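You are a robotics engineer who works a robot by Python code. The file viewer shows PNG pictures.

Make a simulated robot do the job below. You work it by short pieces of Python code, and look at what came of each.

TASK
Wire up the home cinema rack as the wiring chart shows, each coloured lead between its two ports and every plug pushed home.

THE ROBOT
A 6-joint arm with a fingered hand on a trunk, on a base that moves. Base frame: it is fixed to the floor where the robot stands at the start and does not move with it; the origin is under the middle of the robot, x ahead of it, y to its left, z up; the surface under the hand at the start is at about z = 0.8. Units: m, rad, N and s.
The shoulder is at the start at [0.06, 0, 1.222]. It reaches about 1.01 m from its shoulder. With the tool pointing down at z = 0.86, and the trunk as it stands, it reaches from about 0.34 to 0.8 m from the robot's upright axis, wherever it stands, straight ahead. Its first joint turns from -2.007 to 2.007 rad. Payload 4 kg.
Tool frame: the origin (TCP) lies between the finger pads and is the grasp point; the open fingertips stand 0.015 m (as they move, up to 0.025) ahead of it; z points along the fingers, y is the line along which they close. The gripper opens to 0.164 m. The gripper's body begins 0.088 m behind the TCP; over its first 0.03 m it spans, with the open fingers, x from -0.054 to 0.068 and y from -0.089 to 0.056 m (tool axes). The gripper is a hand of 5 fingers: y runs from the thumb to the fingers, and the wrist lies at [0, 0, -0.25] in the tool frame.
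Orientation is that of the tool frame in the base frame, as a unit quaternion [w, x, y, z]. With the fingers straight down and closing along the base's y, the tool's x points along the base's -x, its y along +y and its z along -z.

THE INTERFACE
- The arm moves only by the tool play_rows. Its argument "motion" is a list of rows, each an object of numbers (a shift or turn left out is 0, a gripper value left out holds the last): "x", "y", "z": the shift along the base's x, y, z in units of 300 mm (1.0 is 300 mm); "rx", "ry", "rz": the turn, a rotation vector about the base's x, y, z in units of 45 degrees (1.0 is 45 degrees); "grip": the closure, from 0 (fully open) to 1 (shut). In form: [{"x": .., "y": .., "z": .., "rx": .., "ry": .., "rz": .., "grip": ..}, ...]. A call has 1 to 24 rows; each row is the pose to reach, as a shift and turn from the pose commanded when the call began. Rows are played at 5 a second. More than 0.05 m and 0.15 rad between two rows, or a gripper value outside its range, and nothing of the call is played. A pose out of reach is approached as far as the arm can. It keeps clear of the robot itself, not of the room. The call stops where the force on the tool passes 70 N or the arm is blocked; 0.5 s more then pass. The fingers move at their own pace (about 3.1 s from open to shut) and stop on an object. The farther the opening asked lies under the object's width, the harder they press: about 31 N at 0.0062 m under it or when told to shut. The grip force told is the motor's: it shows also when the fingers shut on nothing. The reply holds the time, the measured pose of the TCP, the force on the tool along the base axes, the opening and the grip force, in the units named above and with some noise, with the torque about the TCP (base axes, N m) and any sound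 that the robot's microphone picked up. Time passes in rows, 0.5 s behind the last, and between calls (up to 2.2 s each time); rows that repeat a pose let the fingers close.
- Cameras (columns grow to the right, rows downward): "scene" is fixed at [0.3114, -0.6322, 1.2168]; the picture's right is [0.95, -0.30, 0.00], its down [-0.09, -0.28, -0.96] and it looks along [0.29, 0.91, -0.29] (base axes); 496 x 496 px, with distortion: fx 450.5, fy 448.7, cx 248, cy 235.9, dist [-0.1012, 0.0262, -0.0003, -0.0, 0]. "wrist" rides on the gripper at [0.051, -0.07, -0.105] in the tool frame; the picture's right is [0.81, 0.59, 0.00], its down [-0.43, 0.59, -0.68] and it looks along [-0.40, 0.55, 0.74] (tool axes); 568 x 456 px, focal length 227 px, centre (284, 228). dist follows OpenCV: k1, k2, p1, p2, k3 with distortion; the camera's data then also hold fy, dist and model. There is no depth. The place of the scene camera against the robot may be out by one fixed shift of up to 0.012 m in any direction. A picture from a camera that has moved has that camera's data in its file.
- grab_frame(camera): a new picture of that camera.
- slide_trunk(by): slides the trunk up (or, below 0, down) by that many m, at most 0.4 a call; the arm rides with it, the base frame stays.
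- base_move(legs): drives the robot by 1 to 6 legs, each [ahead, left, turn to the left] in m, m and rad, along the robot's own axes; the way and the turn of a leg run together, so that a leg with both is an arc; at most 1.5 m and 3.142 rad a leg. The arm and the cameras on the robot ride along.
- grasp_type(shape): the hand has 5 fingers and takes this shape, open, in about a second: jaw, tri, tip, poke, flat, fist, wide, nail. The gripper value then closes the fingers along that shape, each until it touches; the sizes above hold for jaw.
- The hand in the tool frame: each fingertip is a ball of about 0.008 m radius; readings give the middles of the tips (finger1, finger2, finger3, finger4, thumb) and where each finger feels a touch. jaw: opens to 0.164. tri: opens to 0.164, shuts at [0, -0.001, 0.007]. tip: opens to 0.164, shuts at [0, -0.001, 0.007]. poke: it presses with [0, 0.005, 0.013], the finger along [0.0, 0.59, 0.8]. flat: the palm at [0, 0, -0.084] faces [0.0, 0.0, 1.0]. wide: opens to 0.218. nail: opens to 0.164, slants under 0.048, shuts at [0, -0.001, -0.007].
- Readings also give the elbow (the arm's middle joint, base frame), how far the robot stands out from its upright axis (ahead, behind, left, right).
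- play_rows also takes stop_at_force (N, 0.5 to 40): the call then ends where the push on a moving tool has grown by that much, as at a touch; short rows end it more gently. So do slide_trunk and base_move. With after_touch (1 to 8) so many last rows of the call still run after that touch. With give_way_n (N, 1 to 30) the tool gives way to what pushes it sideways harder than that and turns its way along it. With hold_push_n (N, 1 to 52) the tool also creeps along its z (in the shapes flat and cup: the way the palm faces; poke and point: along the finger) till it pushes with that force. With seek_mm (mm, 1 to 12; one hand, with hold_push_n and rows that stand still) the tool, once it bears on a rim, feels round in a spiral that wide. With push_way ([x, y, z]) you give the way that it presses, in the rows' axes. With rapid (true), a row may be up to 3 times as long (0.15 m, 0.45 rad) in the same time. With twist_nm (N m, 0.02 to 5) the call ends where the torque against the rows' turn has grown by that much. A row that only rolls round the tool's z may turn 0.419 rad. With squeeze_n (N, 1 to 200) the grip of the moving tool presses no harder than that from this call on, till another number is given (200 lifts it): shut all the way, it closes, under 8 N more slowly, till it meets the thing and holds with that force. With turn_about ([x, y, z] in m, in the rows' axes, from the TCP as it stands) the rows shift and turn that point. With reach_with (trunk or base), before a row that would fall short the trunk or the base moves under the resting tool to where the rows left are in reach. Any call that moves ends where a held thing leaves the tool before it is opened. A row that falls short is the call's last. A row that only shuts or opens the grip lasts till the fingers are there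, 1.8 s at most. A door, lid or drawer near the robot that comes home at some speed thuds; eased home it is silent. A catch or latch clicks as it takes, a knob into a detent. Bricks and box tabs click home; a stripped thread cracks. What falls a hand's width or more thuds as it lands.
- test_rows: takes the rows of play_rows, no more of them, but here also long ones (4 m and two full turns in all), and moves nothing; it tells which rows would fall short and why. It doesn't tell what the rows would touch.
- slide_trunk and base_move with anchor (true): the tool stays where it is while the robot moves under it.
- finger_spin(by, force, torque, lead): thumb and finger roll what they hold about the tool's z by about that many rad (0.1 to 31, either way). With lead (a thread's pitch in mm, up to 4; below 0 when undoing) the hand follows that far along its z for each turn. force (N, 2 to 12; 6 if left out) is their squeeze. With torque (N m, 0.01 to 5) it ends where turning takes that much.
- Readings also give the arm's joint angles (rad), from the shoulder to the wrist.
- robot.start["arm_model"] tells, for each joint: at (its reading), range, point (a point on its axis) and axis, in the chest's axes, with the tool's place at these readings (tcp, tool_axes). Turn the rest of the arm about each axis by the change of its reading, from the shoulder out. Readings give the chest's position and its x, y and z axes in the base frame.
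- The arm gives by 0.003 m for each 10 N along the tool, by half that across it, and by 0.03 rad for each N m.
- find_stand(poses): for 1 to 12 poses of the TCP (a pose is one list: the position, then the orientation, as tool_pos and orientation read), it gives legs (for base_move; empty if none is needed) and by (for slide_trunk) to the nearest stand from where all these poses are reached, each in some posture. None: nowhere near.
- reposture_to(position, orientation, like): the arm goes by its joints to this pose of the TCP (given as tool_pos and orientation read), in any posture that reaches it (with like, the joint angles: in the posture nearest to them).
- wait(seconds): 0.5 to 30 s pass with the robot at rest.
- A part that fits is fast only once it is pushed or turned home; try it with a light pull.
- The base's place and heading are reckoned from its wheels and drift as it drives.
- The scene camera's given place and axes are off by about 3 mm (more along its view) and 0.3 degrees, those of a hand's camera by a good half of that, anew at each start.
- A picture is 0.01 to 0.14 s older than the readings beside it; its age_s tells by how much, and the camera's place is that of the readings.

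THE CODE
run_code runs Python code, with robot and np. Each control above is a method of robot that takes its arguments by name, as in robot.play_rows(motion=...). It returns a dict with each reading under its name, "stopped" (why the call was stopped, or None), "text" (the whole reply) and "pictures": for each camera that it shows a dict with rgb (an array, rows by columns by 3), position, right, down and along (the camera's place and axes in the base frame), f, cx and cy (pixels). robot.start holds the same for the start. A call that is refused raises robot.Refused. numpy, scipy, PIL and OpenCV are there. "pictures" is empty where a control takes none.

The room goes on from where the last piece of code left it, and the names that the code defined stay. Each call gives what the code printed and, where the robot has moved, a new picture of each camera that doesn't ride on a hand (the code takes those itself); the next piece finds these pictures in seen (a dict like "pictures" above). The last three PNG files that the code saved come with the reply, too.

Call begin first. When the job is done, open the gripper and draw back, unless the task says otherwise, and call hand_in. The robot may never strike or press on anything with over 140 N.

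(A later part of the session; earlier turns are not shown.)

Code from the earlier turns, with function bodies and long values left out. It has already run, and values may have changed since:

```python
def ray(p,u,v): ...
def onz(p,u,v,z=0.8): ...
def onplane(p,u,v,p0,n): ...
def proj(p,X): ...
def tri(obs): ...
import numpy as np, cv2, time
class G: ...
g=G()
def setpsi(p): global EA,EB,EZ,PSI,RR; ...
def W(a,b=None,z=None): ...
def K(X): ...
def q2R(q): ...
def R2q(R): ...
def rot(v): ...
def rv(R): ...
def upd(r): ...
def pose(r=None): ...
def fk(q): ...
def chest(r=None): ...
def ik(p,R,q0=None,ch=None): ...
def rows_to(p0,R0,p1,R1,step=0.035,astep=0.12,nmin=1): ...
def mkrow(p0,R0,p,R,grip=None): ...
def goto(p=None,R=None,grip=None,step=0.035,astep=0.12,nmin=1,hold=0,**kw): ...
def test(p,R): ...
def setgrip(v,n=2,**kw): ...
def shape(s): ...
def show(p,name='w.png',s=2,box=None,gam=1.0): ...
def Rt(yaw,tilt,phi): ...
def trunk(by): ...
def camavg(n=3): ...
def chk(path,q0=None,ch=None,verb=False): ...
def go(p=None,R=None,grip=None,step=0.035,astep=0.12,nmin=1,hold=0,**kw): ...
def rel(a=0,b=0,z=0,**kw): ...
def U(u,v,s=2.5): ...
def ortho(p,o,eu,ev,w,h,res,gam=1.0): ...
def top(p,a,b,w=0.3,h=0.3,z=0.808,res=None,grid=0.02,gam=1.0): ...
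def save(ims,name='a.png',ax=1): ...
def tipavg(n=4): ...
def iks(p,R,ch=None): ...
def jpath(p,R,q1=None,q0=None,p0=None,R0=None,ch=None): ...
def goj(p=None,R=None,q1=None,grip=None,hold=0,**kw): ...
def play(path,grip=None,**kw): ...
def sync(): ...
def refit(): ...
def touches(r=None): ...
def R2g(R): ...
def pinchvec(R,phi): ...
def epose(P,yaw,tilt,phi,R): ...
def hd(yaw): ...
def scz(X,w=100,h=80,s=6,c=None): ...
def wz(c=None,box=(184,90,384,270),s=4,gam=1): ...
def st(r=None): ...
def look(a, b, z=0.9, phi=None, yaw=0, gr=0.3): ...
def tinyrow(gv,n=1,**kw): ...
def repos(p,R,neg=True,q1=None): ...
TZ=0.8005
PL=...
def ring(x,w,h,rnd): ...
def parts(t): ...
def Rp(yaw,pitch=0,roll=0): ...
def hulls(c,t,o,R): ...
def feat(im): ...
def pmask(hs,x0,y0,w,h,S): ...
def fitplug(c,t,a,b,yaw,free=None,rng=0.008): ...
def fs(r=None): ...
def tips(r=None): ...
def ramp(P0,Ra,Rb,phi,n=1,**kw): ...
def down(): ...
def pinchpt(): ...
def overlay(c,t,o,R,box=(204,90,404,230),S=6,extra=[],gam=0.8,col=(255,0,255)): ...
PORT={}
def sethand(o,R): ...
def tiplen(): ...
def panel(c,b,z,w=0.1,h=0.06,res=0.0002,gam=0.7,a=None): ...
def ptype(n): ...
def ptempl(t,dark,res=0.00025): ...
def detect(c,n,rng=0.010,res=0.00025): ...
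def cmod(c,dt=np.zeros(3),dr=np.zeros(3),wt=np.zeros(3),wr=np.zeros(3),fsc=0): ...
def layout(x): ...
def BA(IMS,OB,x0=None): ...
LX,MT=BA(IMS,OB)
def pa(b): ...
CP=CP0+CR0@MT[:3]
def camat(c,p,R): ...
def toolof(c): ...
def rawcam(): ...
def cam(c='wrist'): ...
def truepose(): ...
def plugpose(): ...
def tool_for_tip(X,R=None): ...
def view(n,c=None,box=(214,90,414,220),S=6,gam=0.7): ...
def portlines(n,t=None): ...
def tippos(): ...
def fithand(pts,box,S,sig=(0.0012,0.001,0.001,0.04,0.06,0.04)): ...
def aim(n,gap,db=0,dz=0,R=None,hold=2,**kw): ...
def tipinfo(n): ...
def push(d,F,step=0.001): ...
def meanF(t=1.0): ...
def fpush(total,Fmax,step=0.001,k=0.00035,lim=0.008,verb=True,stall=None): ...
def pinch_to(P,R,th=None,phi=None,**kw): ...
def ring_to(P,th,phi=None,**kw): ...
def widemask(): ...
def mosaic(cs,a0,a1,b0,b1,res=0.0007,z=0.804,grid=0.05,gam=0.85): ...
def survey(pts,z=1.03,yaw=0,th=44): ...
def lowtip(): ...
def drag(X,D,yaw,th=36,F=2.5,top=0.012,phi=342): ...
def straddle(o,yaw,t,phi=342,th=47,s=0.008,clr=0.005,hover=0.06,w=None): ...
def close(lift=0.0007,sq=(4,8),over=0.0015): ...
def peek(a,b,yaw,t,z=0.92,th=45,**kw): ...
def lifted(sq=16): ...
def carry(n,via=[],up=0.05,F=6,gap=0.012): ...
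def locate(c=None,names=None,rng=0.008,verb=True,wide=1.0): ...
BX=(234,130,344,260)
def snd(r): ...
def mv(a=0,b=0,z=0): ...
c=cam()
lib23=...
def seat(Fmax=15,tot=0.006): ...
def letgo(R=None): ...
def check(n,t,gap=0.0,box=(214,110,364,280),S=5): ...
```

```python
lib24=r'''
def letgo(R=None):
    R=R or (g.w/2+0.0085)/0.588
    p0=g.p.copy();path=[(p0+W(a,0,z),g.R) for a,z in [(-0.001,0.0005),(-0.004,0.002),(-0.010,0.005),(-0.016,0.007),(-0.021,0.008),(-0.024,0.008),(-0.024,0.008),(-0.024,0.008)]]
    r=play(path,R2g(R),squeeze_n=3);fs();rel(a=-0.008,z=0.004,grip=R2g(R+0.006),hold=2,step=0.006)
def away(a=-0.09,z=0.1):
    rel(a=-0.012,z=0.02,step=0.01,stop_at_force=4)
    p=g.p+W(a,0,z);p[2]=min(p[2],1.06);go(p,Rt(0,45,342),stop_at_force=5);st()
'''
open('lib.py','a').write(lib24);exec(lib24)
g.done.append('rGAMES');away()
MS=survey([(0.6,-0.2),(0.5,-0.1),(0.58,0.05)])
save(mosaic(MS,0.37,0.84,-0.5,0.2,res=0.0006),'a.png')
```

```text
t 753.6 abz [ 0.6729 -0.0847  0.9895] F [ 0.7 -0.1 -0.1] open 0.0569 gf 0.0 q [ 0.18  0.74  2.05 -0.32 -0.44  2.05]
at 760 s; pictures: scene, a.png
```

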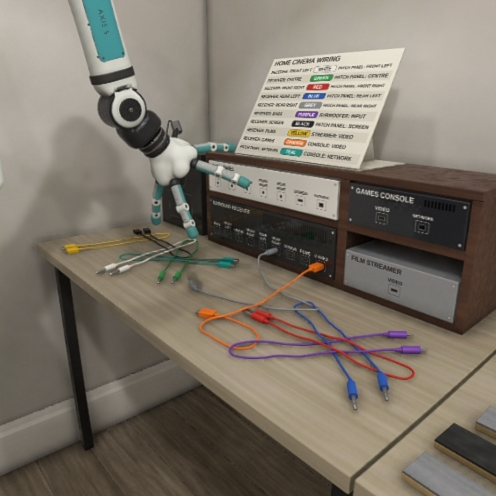

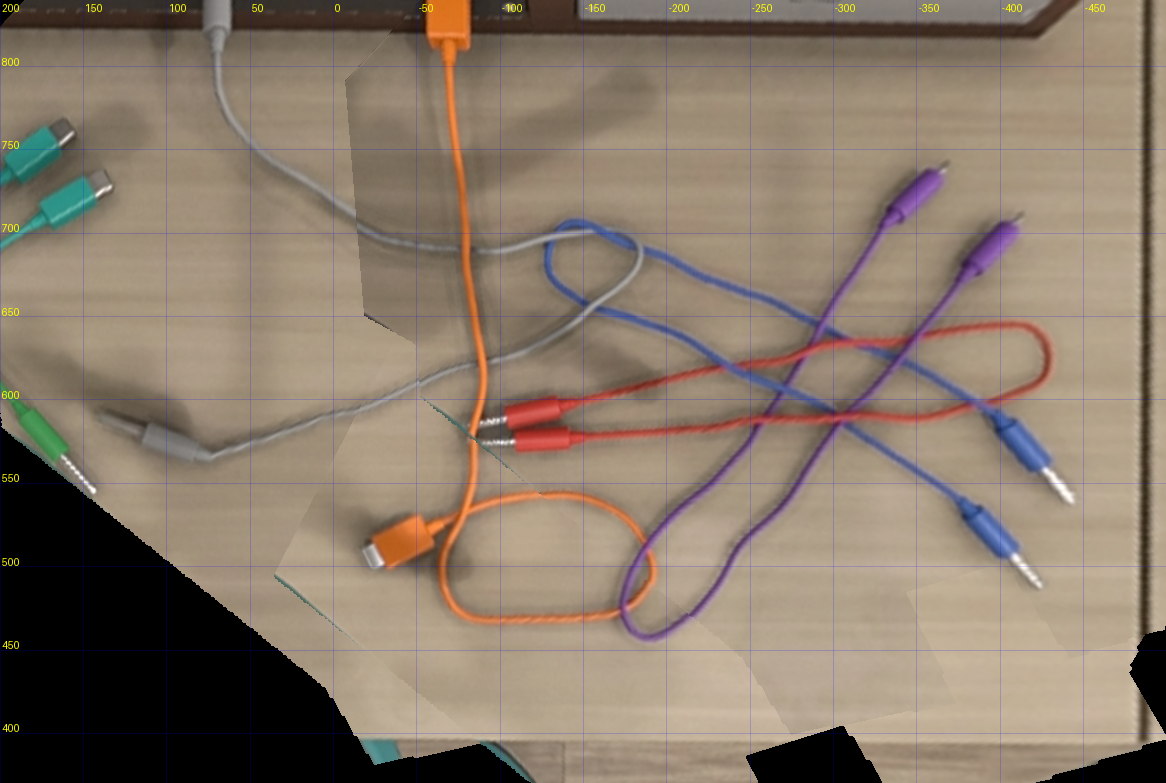

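```python
o,yw=peek(0.515,-0.04,112,'hdmi',th=40);V=[g.vis];st()
straddle(o,yw,'hdmi',s=0.006,clr=0.004,th=44);down();c=cam();V.append(overlay(c,'hdmi',o,Rp(yw),(214,150,374,310),3))
save(V,'a.png')
```

```text
fit hdmi rear [ 0.5229 -0.0591  0.8065] yaw 115.8 q 0.93 {}
t 766.0 abz [ 0.5114 -0.0309  0.9202] F [-0.3 -0.1  0.2] open 0.1146 gf 0.0 q [ 0.33  1.01  1.65 -2.56 -1.07  2.29]
STOP: stopped in row 12: the force on the tool changed by as much as was asked; the commanded pose now lies on the row's line, as far along as the tool got
pinch height 0.8116
op 0.0603 gf 0.1 R [39. 38. 38. 37. 38.] z [6. 6. 6. 6. 7.] ang [ -18.   53.  125. -161.  -90.] F [ 0.1 -1.2  1.6] {}
at 773 s; pictures: scene, a.png
```

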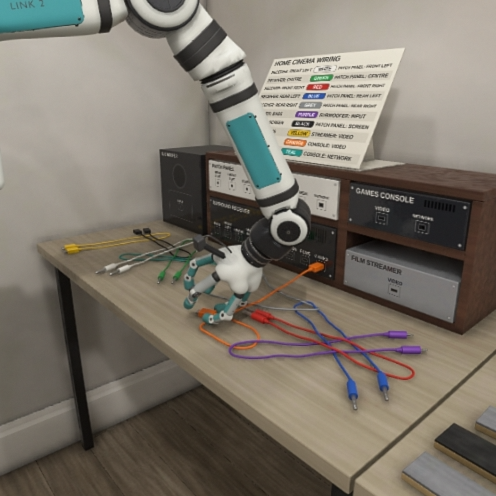

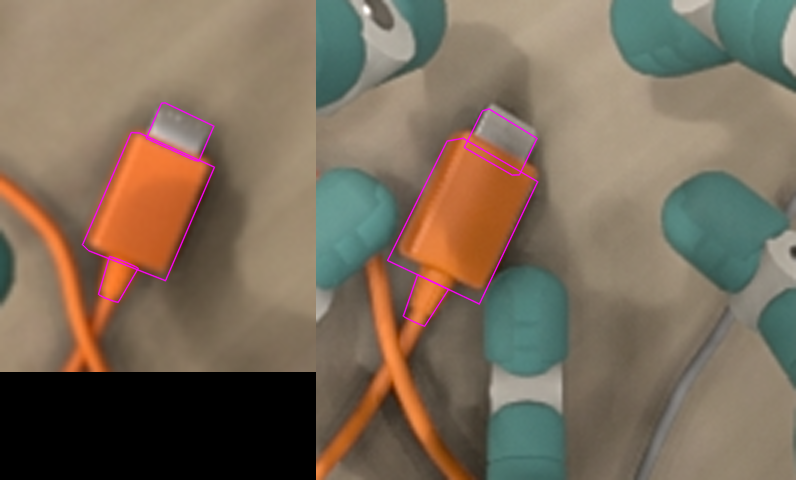

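```python
lib25=r'''
def putdown(a,b,yaw,h=0.02,via=[],F=5):
    """carry the pinched plug (rear point) to a,b and lay it down"""
    P=W(a,b,TZ+0.0095)+g.s*hd(yaw);R1=Rt(yaw,g.th,g.phi);v=pinchpt()
    rel(z=h,step=0.007)
    for (va,vb,vz,vy) in via:
        Rv=Rt(vy,g.th,g.phi);r=goj(W(va,vb,vz)-Rv@v,Rv,stop_at_force=F)
        if r['stopped']: st();return False
    r=goj(P+[0,0,h]-R1@v,R1,stop_at_force=F)
    if r['stopped']: st();return False
    fs();go(P+[0,0,0.002]-R1@v,step=0.005,hold=2)
    R0=np.hypot(v[0],v[1])/0.809;Rb=(g.w/2+0.011)/0.588
    setgrip(1.0,1,squeeze_n=2);v=pinchpt();go(P+[0,0,0.0005]-R1@v,hold=1);R0=np.hypot(v[0],v[1])/0.809
    ramp(P+[0,0,0.002],R0,Rb,g.phi,n=2);rel(z=0.04,step=0.01);return True
'''
open('lib.py','a').write(lib25);exec(lib25)
rel(z=0.03)
o2=o+0.001*hd(yw)
straddle(o2,yw,'hdmi',s=0.024,clr=0.003,th=36);h=down();v1=wz(None,(214,150,374,310),3)
if h<0.8105:
    close(lift=0.0003,sq=(4,))
    putdown(0.49,0.03,85)
    o,yw=peek(0.491,0.046,88,'hdmi');save([v1,g.vis,top(g.c,0.5,0.02,0.2,0.16,res=0.0004)],'a.png')
else: save(v1,'a.png')
```

```text
STOP: stopped in row 14: the force on the tool changed by as much as was asked; the commanded pose now lies on the row's line, as far along as the tool got
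pinch height 0.8071
op 0.0585 gf 0.1 R [37. 36. 36. 36. 37.] z [7. 7. 7. 6. 6.] ang [ -19.   53.  125. -163.  -89.] F [ 0.  -0.4  1.5] {3: [-36, -8, 16]}
op 0.0431 gf 1.9 R [29. 26. 29. 28. 28.] z [5. 6. 6. 6. 5.] ang [ -19.   56.  125. -157.  -89.] F [-0.3 -0.2 -0.8] {2: [-18, 16, 6], 3: [-24, -3, 6]}
op 0.0005 gf 2.2 R [10.  8. 25. 26.  6.] z [12. 10.  7.  7. 10.] ang [   1.   89.  123. -157.  -98.] F [-0.1  0.2  0.1] {2: [-15, 17, 6], 3: [-21, -5, 7]}
op 0.0006 gf 3.8 R [10.  7. 24. 23.  6.] z [12. 10.  6.  6.  8.] ang [   1.  104.  119. -156.  -92.] F [-0.4 -0.1 -0.1] {2: [-14, 16, 6], 3: [-19, -5, 6]}
op 0.0002 gf 3.6 R [10.  6. 24. 23.  6.] z [12.  9.  7.  6.  8.] ang [   1.   96.  118. -156.  -92.] F [0.2 0.6 0.1] {2: [-14, 16, 6], 3: [-19, -5, 7]}
fit hdmi rear [0.4899 0.0475 0.8065] yaw 109.5 q 0.89 {}
at 802 s; pictures: scene, a.png
```

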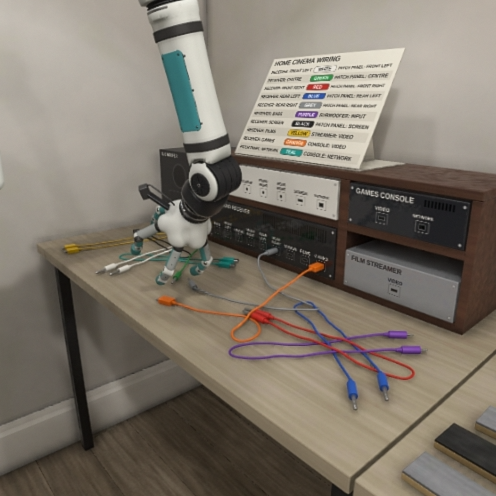

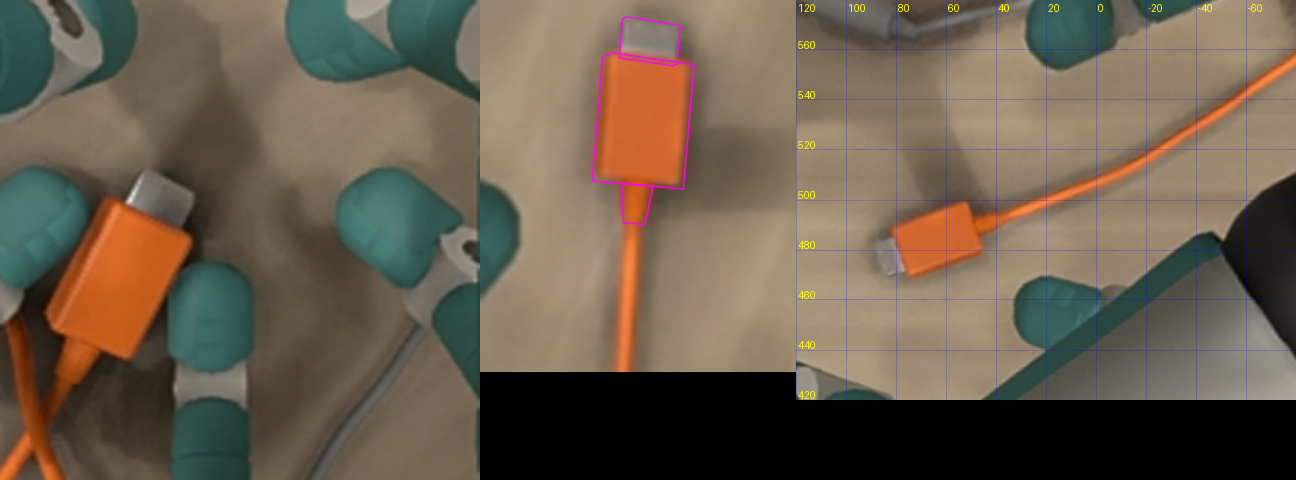

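```python
straddle(o,yw,'hdmi',s=0.006,clr=0.004,th=47);h=down()
assert h<0.8105
close(lift=0.0003);lifted(16);BX=(234,130,344,260);V=[view(None,None,BX,4)]
ok=carry('cVID',via=[(W(0.52,0.02,0.98),Rt(70,47,342)),(W(0.60,-0.15,1.02),Rt(20,47,342))],gap=0.010);fs();st()
c=cam();locate(c);tipinfo('cVID')
save(V,'b.png');save([view('cVID',c,BX,7),wz(c,BX,7,0.7)],'a.png')
```

```text
STOP: stopped in row 14: the force on the tool changed by as much as was asked; the commanded pose now lies on the row's line, as far along as the tool got
pinch height 0.8079
op 0.0592 gf 0.0 R [37. 37. 38. 38. 38.] z [6. 7. 7. 7. 7.] ang [ -18.   55.  126. -160.  -90.] F [ 1.3 -0.1  0.6] {3: [-43, -9, 11]}
op 0.0454 gf 2.1 R [27. 26. 29. 29. 31.] z [6. 5. 6. 6. 5.] ang [ -18.   53.  124. -159.  -90.] F [0.1 0.7 0.7] {2: [-18, 17, 6], 3: [-25, -2, 6]}
op 0.0449 gf 1.7 R [27. 26. 29. 29. 31.] z [6. 5. 6. 6. 5.] ang [ -18.   53.  124. -159.  -90.] F [-0. -0.  0.] {2: [-18, 17, 6], 3: [-25, -3, 6]}
op 0.0391 gf 7.8 R [15. 15. 22. 23. 22.] z [1. 0. 4. 4. 3.] ang [ -14.   49.  113. -150.  -93.] F [-0.2 -0.   0.1] {2: [-11, 13, 4], 3: [-18, -5, 4]}
op 0.0357 gf 16.2 R [ 8. 11. 18. 20. 16.] z [-3.  0.  1.  2. -0.] ang [ -24.   49.  105. -139.  -91.] F [ 0.1  0.6 -0. ] {1: [2, 7, 3], 2: [-6, 12, 1], 3: [-14, -8, 2]}
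loc ['cVID'] off [-0.1  1.3  0.1] rot [3.1 3.9 3.7] vs reading [-1.2  0.1 -0.7] res 0.01
op 0.0357 gf 16.2 R [ 8. 11. 17. 20. 16.] z [-3.  0.  1.  2. -0.] ang [ -24.   49.  101. -139.  -91.] F [ 0.1 -0.3 -0.4] {1: [3, 7, 3], 2: [-6, 12, 1], 3: [-13, -7, 2]}
t 855.6 abz [ 0.7794 -0.2355  1.0009] F [ 0.1 -0.3 -0.4] open 0.0357 gf 16.2 q [ 0.4   0.94  1.56 -1.12 -0.32  2.7 ]
  touch [None, [0.0031, 0.0072, 0.0031], [-0.0058, 0.0119, 0.001], [-0.0131, -0.0072, 0.0017], None]
loc ['cVID'] off [ 0.9 -1.4 -1.3] rot [1.4 1.7 0.9] vs reading [0.4 0.6 0. ] res 0.01
tip rel. port mm [-8.9 -2.8 -1.3] yaw -0.6 pitch 0.1
at 856 s; pictures: scene, b.png, a.png
```

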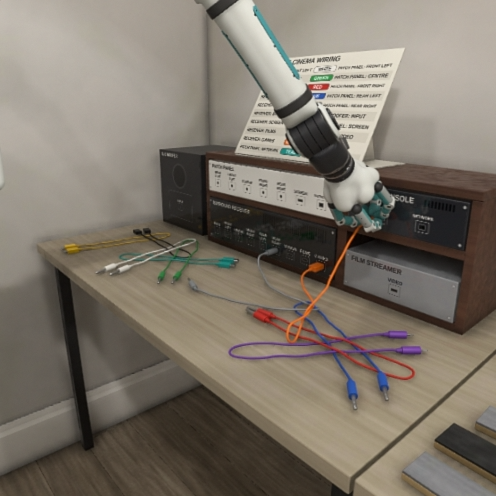

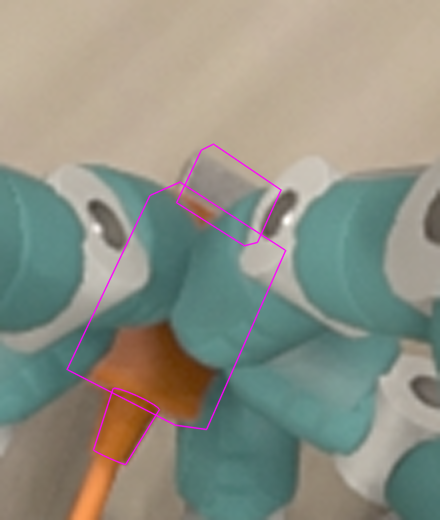

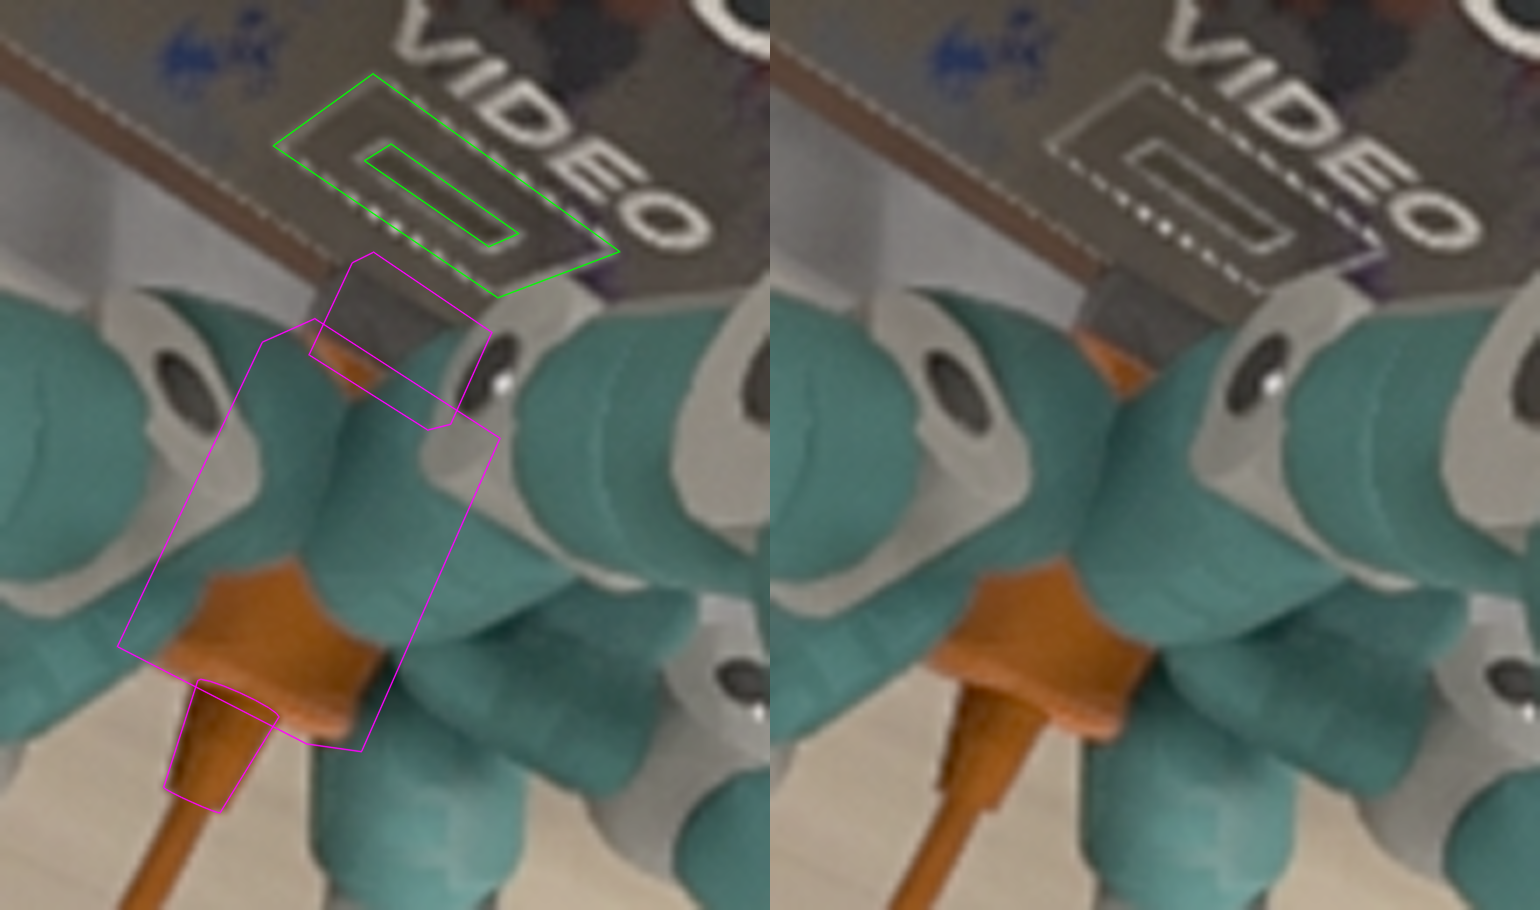

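```python
lib26=r'''
SG=(0.0015,0.0015,0.0001,0.03,0.003,0.08)
def settle(n,gap,db=0,dz=0,it=4,tol=0.0005):
    for i in range(it):
        aim(n,gap,db,dz,hold=3);locate(verb=False);e=K(tippos())-PORT[n]-[-gap,db,dz]
        if np.abs(e[1:]).max()<tol and abs(e[0])<0.0012: break
    tipinfo(n)
def feel(n,maxd=0.006,Fc=1.3,step=0.0007):
    """advance till a light force; returns model depth"""
    log=[];d0=(K(tippos())-PORT[n])[0];d=d0
    while d<maxd:
        r=play([(g.p+W(step,0,0),g.R)]*5);d+=step;F=K(r['mean force']);log.append('%.1f:%.1f/%.1f/%.1f'%(d*1e3,-F[0],F[1],F[2]))
        if -F[0]>Fc: break
    print(' '.join(log[-6:]));g.c=cam();locate(g.c);tipinfo(n);return (K(tippos())-PORT[n])[0],F
def slide_to_panel(n,depth=0.0):
    """the tip touches the panel: move the model tip along the line of sight on to it"""
    p,R=truepose();C=p+R@CP;T=tippos();u=(T-C)/np.linalg.norm(T-C)
    lam=((W(PORT[n])-T)@EA+depth)/(u@EA);dT=lam*u;o,Rq=plugpose();x=Rq[:,0];L=tiplen()-g.s
    w=np.cross(x,dT*0.6)/L;Rn=rot(w)@Rq;on=T+dT-Rn[:,0]*tiplen()
    g.ho=R.T@(on-p);g.hR=R.T@Rn;print('tip moved',(K(dT)*1e3).round(1))
'''
open('lib.py','a').write(lib26);exec(lib26)
PL['hdmi']['pl']=0.009
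fithand([((.041,.007,.00225),350,260),((0,-.0105,.006),362,742),((-.010,0,0),198,800)],BX[:2],7,sig=SG)
settle('cVID',0.004);v1=view('cVID',None,BX,5)
d,F=feel('cVID');save([v1,view('cVID',g.c,BX,5),wz(g.c,BX,5,0.7)],'a.png')
```

```text
shift mm [ 0.   0.2 -0. ] roll,down,left deg [-1.3  0.1  2.4] res [ 0.2 -0.8  0.2  0.6 -0.2  0.2]
no ports seen
tip rel. port mm [-4.  0. -0.] yaw -0.4 pitch 0.0
-0.5:-0.3/-0.1/0.1 0.2:-0.2/-0.0/-0.2 0.9:0.3/0.1/-0.0 1.6:0.7/0.1/0.1 2.3:0.7/0.1/-0.2 3.0:2.7/0.1/-0.3
no ports seen
tip rel. port mm [ 3.  0. -0.] yaw -0.4 pitch 0.0
at 871 s; pictures: scene, a.png
```

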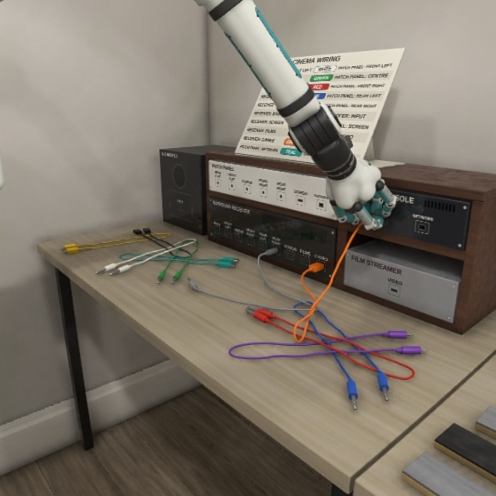

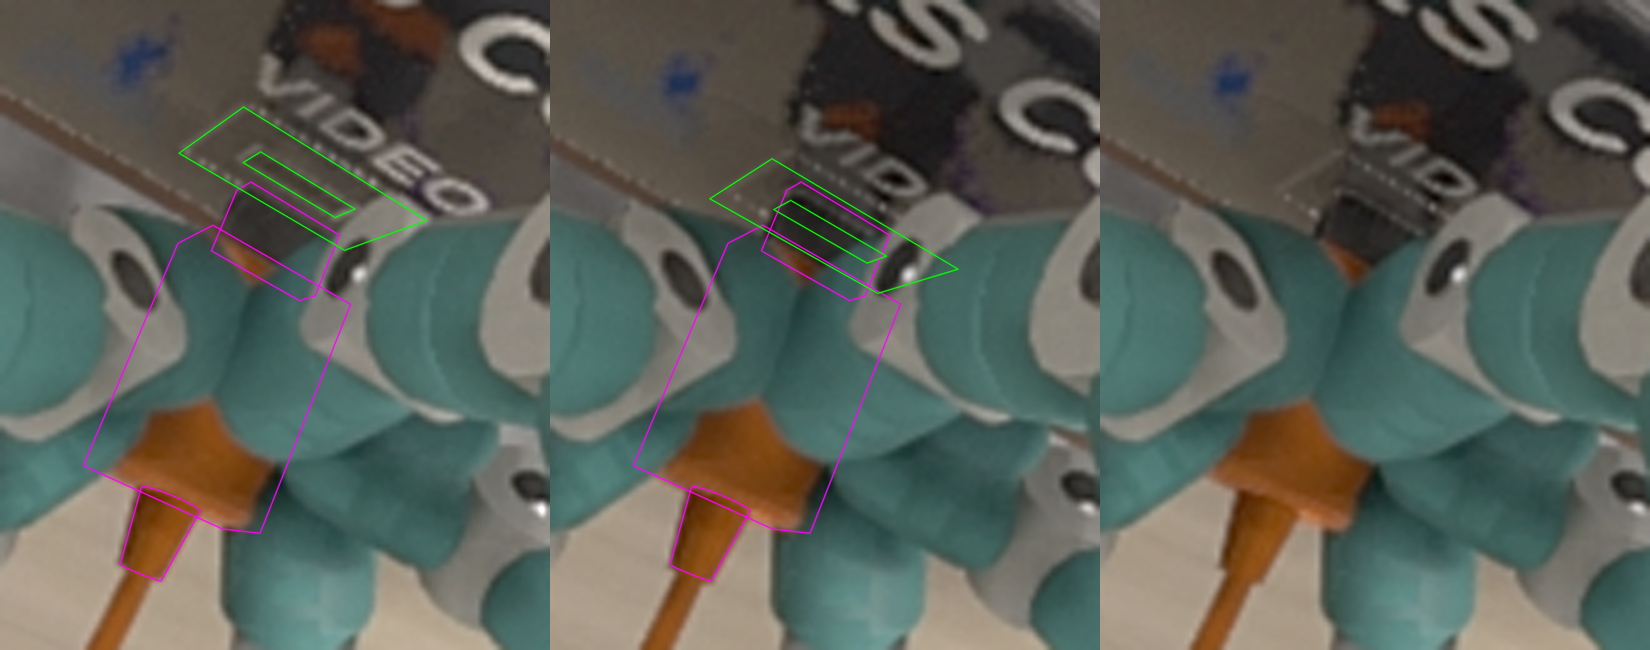

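```python
up=mv(z=0.0015);dn=mv(z=-0.003);mid=mv(z=0.0015);print(up,dn,mid)
r,F,d=fpush(0.006,9,k=0.0003,lim=0.005);fs()
c=cam();save([wz(c,BX,5,0.7),scz(W(PORT['cVID']),80,80,7)],'a.png')
```

```text
[-2.9 -0.2 -0.5] [-2.5 -0.1  0.4] [-3.1 -0.1 -0. ]
1:4.7/-0.7/0.3 2:6.8/-0.5/0.2 3:7.0/-0.7/0.7 4:9.2/-0.4/0.6 lat [-0.6  0.2]
op 0.0357 gf 16.1 R [ 8. 11. 17. 20. 16.] z [-3.  0.  1.  2. -0.] ang [ -24.   55.  101. -139.  -91.] F [-9.2 -0.4  0.6] {1: [3, 8, 3], 2: [-5, 12, 1], 3: [-12, -8, 4]}
at 883 s; pictures: scene, a.png
```

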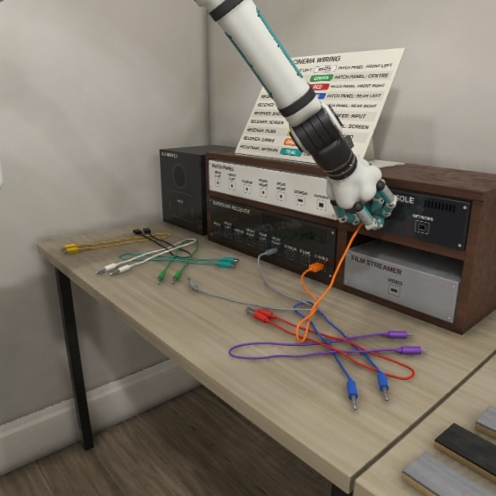

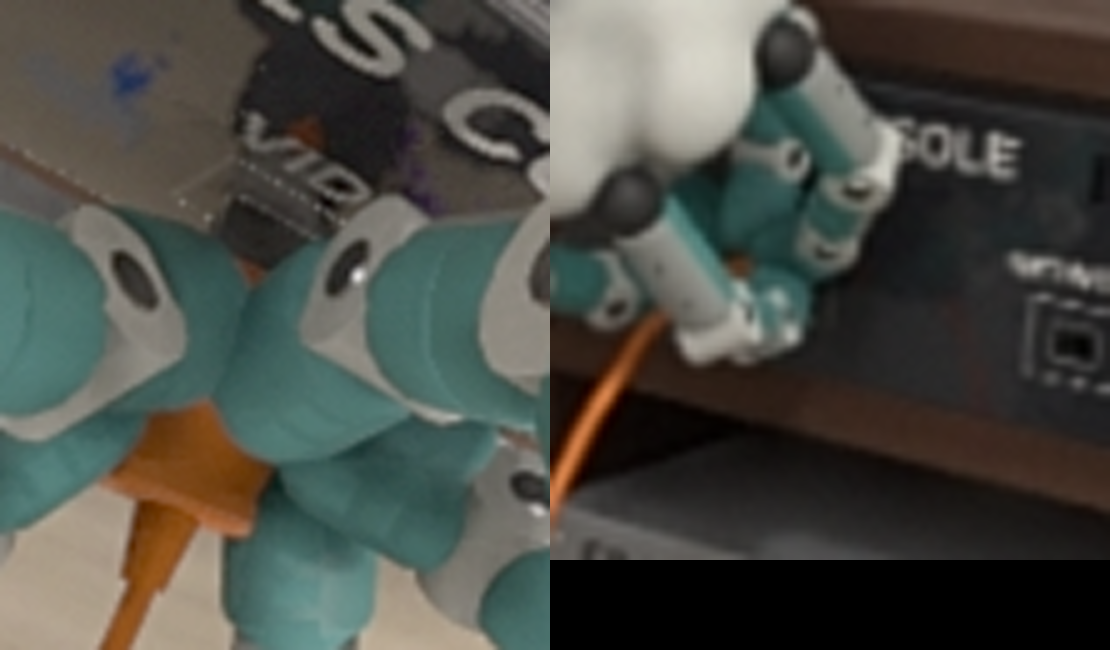

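```python
B2=(262,150,312,195)
save([wz(g.hist[-1][0],B2,11,0.55),wz(g.c,B2,11,0.55),wz(c,B2,11,0.55)],'a.png')
```

```text
at 883 s; pictures: a.png
```

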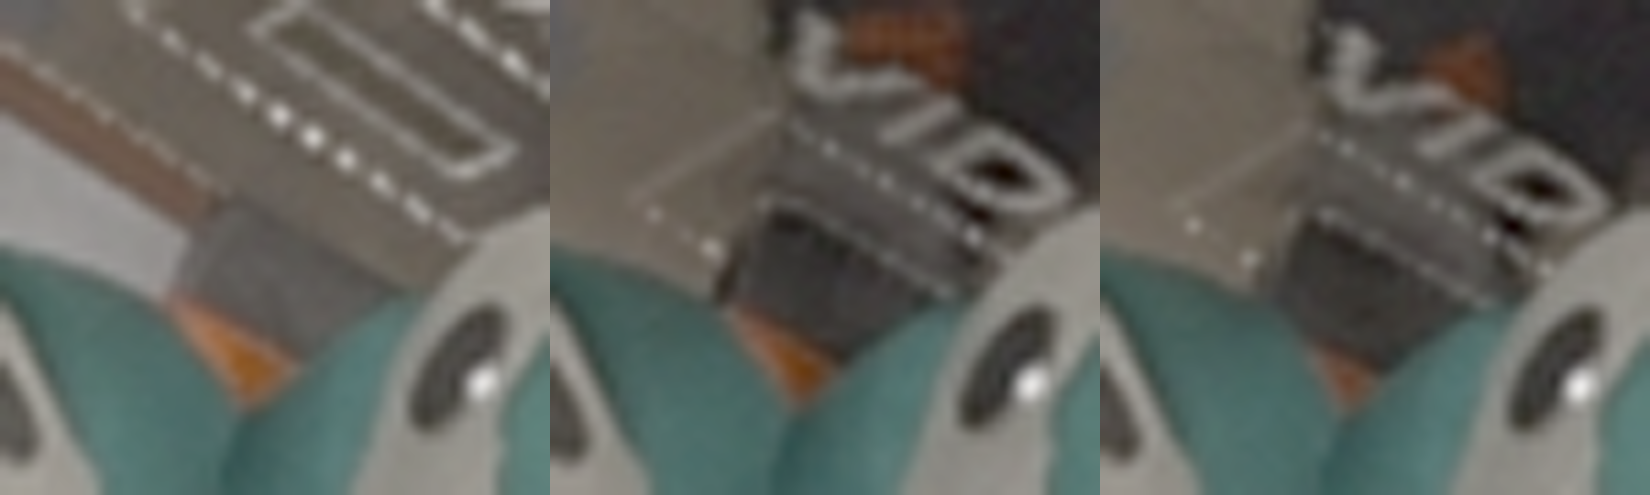

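```python
def sweep(moves):
    out=[]
    for a,b,z in moves:
        F=mv(a*1e-3,b*1e-3,z*1e-3);out.append('%+.1f,%+.1f,%+.1f:%.1f/%.1f/%.1f'%(a,b,z,-F[0],F[1],F[2]))
    print('  '.join(out))
open('lib.py','a').write('''
def sweep(moves):
    out=[]
    for a,b,z in moves:
        F=mv(a*1e-3,b*1e-3,z*1e-3);out.append('%+.1f,%+.1f,%+.1f:%.1f/%.1f/%.1f'%(a,b,z,-F[0],F[1],F[2]))
    print('  '.join(out))
''')
sweep([(-2,0,0),(-1.5,0,0)]+[(0,0,1)]*4);V=[wz(None,B2,11,0.55)]
sweep([(0,0,-1)]*4);V.append(wz(None,B2,11,0.55))
sweep([(0,0,-1)]*4);V.append(wz(None,B2,11,0.55));save(V,'a.png')
```

```text
-2.0,+0.0,+0.0:4.9/0.3/0.0  -1.5,+0.0,+0.0:2.9/0.7/-0.1  +0.0,+0.0,+1.0:3.2/0.5/-0.2  +0.0,+0.0,+1.0:3.6/0.2/-0.3  +0.0,+0.0,+1.0:3.1/0.3/-0.5  +0.0,+0.0,+1.0:3.2/-0.1/-0.6
+0.0,+0.0,-1.0:1.5/0.0/-0.3  +0.0,+0.0,-1.0:3.0/0.4/0.2  +0.0,+0.0,-1.0:2.3/-0.2/0.4  +0.0,+0.0,-1.0:2.4/-0.0/0.0
+0.0,+0.0,-1.0:1.9/-0.2/0.3  +0.0,+0.0,-1.0:3.5/-0.2/1.0  +0.0,+0.0,-1.0:3.7/0.2/1.2  +0.0,+0.0,-1.0:3.6/0.4/0.9
at 905 s; pictures: scene, a.png
```

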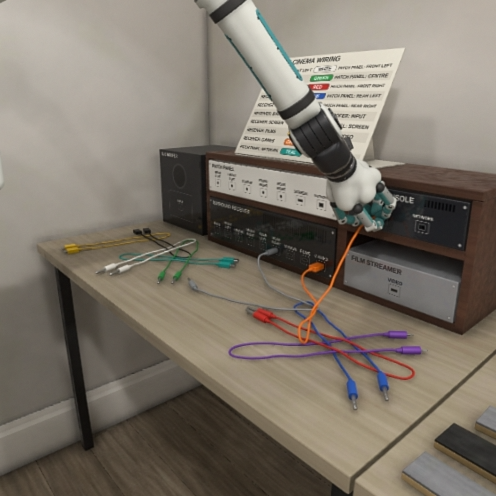

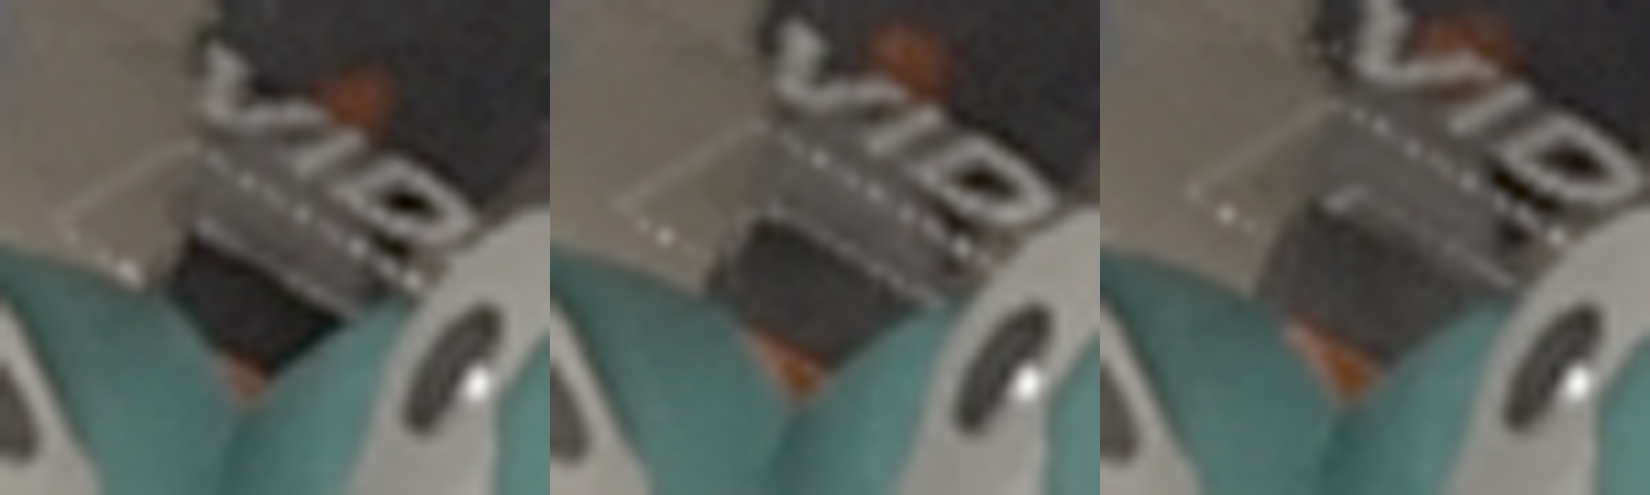

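```python
lib27=r'''
def turn(axis,deg,about=None,n=6):
    X=(tippos()-g.off) if about is None else about;M=rot(np.array(axis)*np.radians(deg))
    r=play([(X+M@(g.p-X),M@g.R)]*n);return K(r['mean force']).round(1)
def wiggle(degs,axis=None):
    out=[];tot=0
    for d in degs:
        F=turn(EA if axis is None else axis,d);tot+=d;out.append('%+.0f:%.1f/%.1f/%.1f'%(tot,-F[0],F[1],F[2]))
    print('  '.join(out))
'''
open('lib.py','a').write(lib27);exec(lib27)
sweep([(-3,0,0),(0,0,5.0),(2,0,0),(1.5,0,0)]);V=[wz(None,B2,11,0.55)]
wiggle([3,3,3]);V.append(wz(None,B2,11,0.55))
save(V,'a.png')
```

```text
-3.0,+0.0,+0.0:-0.1/-0.2/-0.2  +0.0,+0.0,+5.0:-0.1/-0.1/-0.1  +2.0,+0.0,+0.0:0.0/0.0/-0.3  +1.5,+0.0,+0.0:3.6/-0.5/0.2
Traceback (most recent call last):
  File "code81", line 14, in <module>
    wiggle([3,3,3]);V.append(wz(None,B2,11,0.55))
    ~~~~~~^^^^^^^^^
KeyError: 'mean force'
at 916 s; pictures: scene
```

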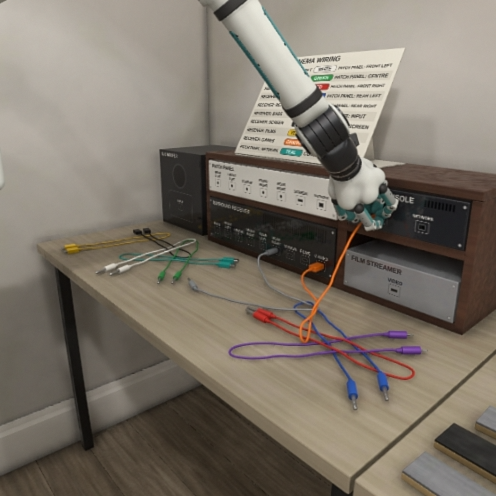

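```python
lib28=r'''
def turn(axis,deg,about=None,n=2):
    X=(tippos()-g.off) if about is None else about;M=rot(np.array(axis)*np.radians(deg))
    r=play([(X+M@(g.p-X),M@g.R)]*n)
    if snd(r):print(snd(r))
    return mv()
'''
open('lib.py','a').write(lib28);exec(lib28)
print(g.last['text'][-200:],mv());V=[wz(None,B2,11,0.55)]
wiggle([3,3]);V.append(wz(None,B2,11,0.55))
wiggle([-3]*6);V.append(wz(None,B2,11,0.55))
save(V,'a.png')
```

```text
ing: [0.0018, -0.0013, 0.402]
stands out: [0.813, 0.333, 0.308, 0.315]
chest position: [0.0033, 0.0016, 1.2988]
chest axes: [[0.9189, 0.3945, -0.002], [-0.3945, 0.9189, 0.0001], [0.0019, 0.0007, 1.0]] [-0.6  0.3 -0.3]
OFF [-0.0034  0.0005  0.0003] [-0.0712 -0.0545 -0.0061] time: 920.6
tool_pos: [0.8158, 0.1044, 1.005]
orientation: [-0.197, 0.912, -0.008, 0.361]
force: [0.8, -0.1, -0.7]
moment: [-0.01, -0.02, -0.01]
opening: 0.0354
grip_force: 16.0
shape: jaw
fingertips: [[0.0058, -0.0035, -0.0037], [0.006, 0.0087, 0.0002], [-0.0034, 0.0171, 0.0012], [-0.0149, -0.0129,
+3:-0.0/-0.1/-0.3  +6:-0.2/0.1/-0.2
-3:0.1/-0.1/-0.1  -6:-0.1/0.2/-0.1  -9:-0.1/0.1/-0.1  -12:-0.2/0.1/-0.3  -15:0.0/0.1/-0.3  -18:0.1/0.0/-0.1
at 938 s; pictures: scene, a.png
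```

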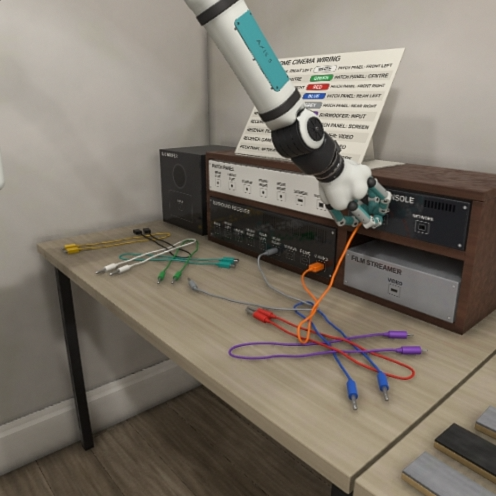

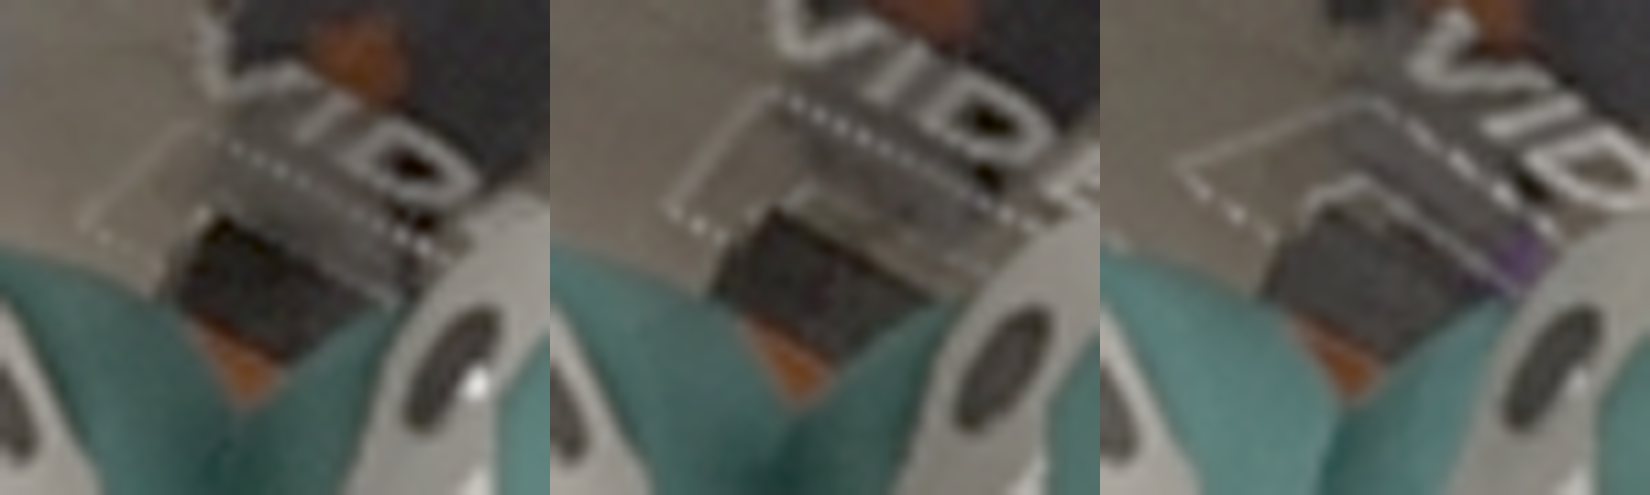

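```python
st();rel(a=-0.025,hold=2)
p_,R_=g.p.copy(),g.R.copy()
r=upd(robot.slide_trunk(by=0.12,anchor=True));sync();st();print(g.p-p_,r['chest position'])
g.off=np.zeros(3);g.offr=np.zeros(3)
aim('cVID',0.02,hold=3);locate();aim('cVID',0.015,hold=3);locate();aim('cVID',0.012,hold=3);c=cam();locate(c);st();fs()
save([view('cVID',c,BX,7),wz(c,BX,7,0.7)],'a.png')
```

```text
t 937.3 abz [ 0.7876 -0.23    1.004 ] F [-0.1  0.  -0.1] open 0.0354 gf 15.9 q [ 0.34  0.94  1.59 -0.51 -0.29  2.08]
  touch [None, None, [-0.006, 0.012, 0.0016], [-0.0132, -0.0075, 0.0023], None]
t 943.1 abz [ 0.7634 -0.2289  1.0027] F [-0.  -0.1  0. ] open 0.0354 gf 15.8 q [ 0.36  1.18  1.52 -0.35 -0.44  1.9 ]
  touch [None, None, [-0.0056, 0.0117, 0.0009], [-0.0128, -0.0077, 0.0014], None]
[-0.0009  0.0014 -0.0027] [0.0025, 0.0011, 1.4161]
loc ['cVID'] off [-1.3  1.   0.4] rot [ 0.4  7.4 -1.4] vs reading [ 0.1  0.6 -0.2] res 0.01
loc ['cVID'] off [-0.1  0.8 -0.3] rot [0.9 6.1 0.9] vs reading [ 0.4  1.1 -0.1] res 0.01
loc ['cVID'] off [-0.3  0.9 -0.4] rot [0.7 5.2 2.1] vs reading [0.8 0.1 0.3] res 0.01
t 947.2 abz [ 0.7772 -0.2351  1.0036] F [ 0.1 -0.1 -0.6] open 0.0354 gf 16.5 q [ 0.4   1.21  1.41 -0.82 -0.38  2.44]
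  touch [None, None, [-0.0042, 0.0125, 0.0007], [-0.0128, -0.0079, 0.0022], None]
op 0.0354 gf 16.5 R [ 7. 11. 17. 20. 16.] z [-4.  0.  1.  1. -0.] ang [ -31.   55.  101. -141.  -91.] F [ 0.1 -0.1 -0.6] {2: [-4, 12, 1], 3: [-13, -8, 2]}
at 947 s; pictures: scene, a.png
```

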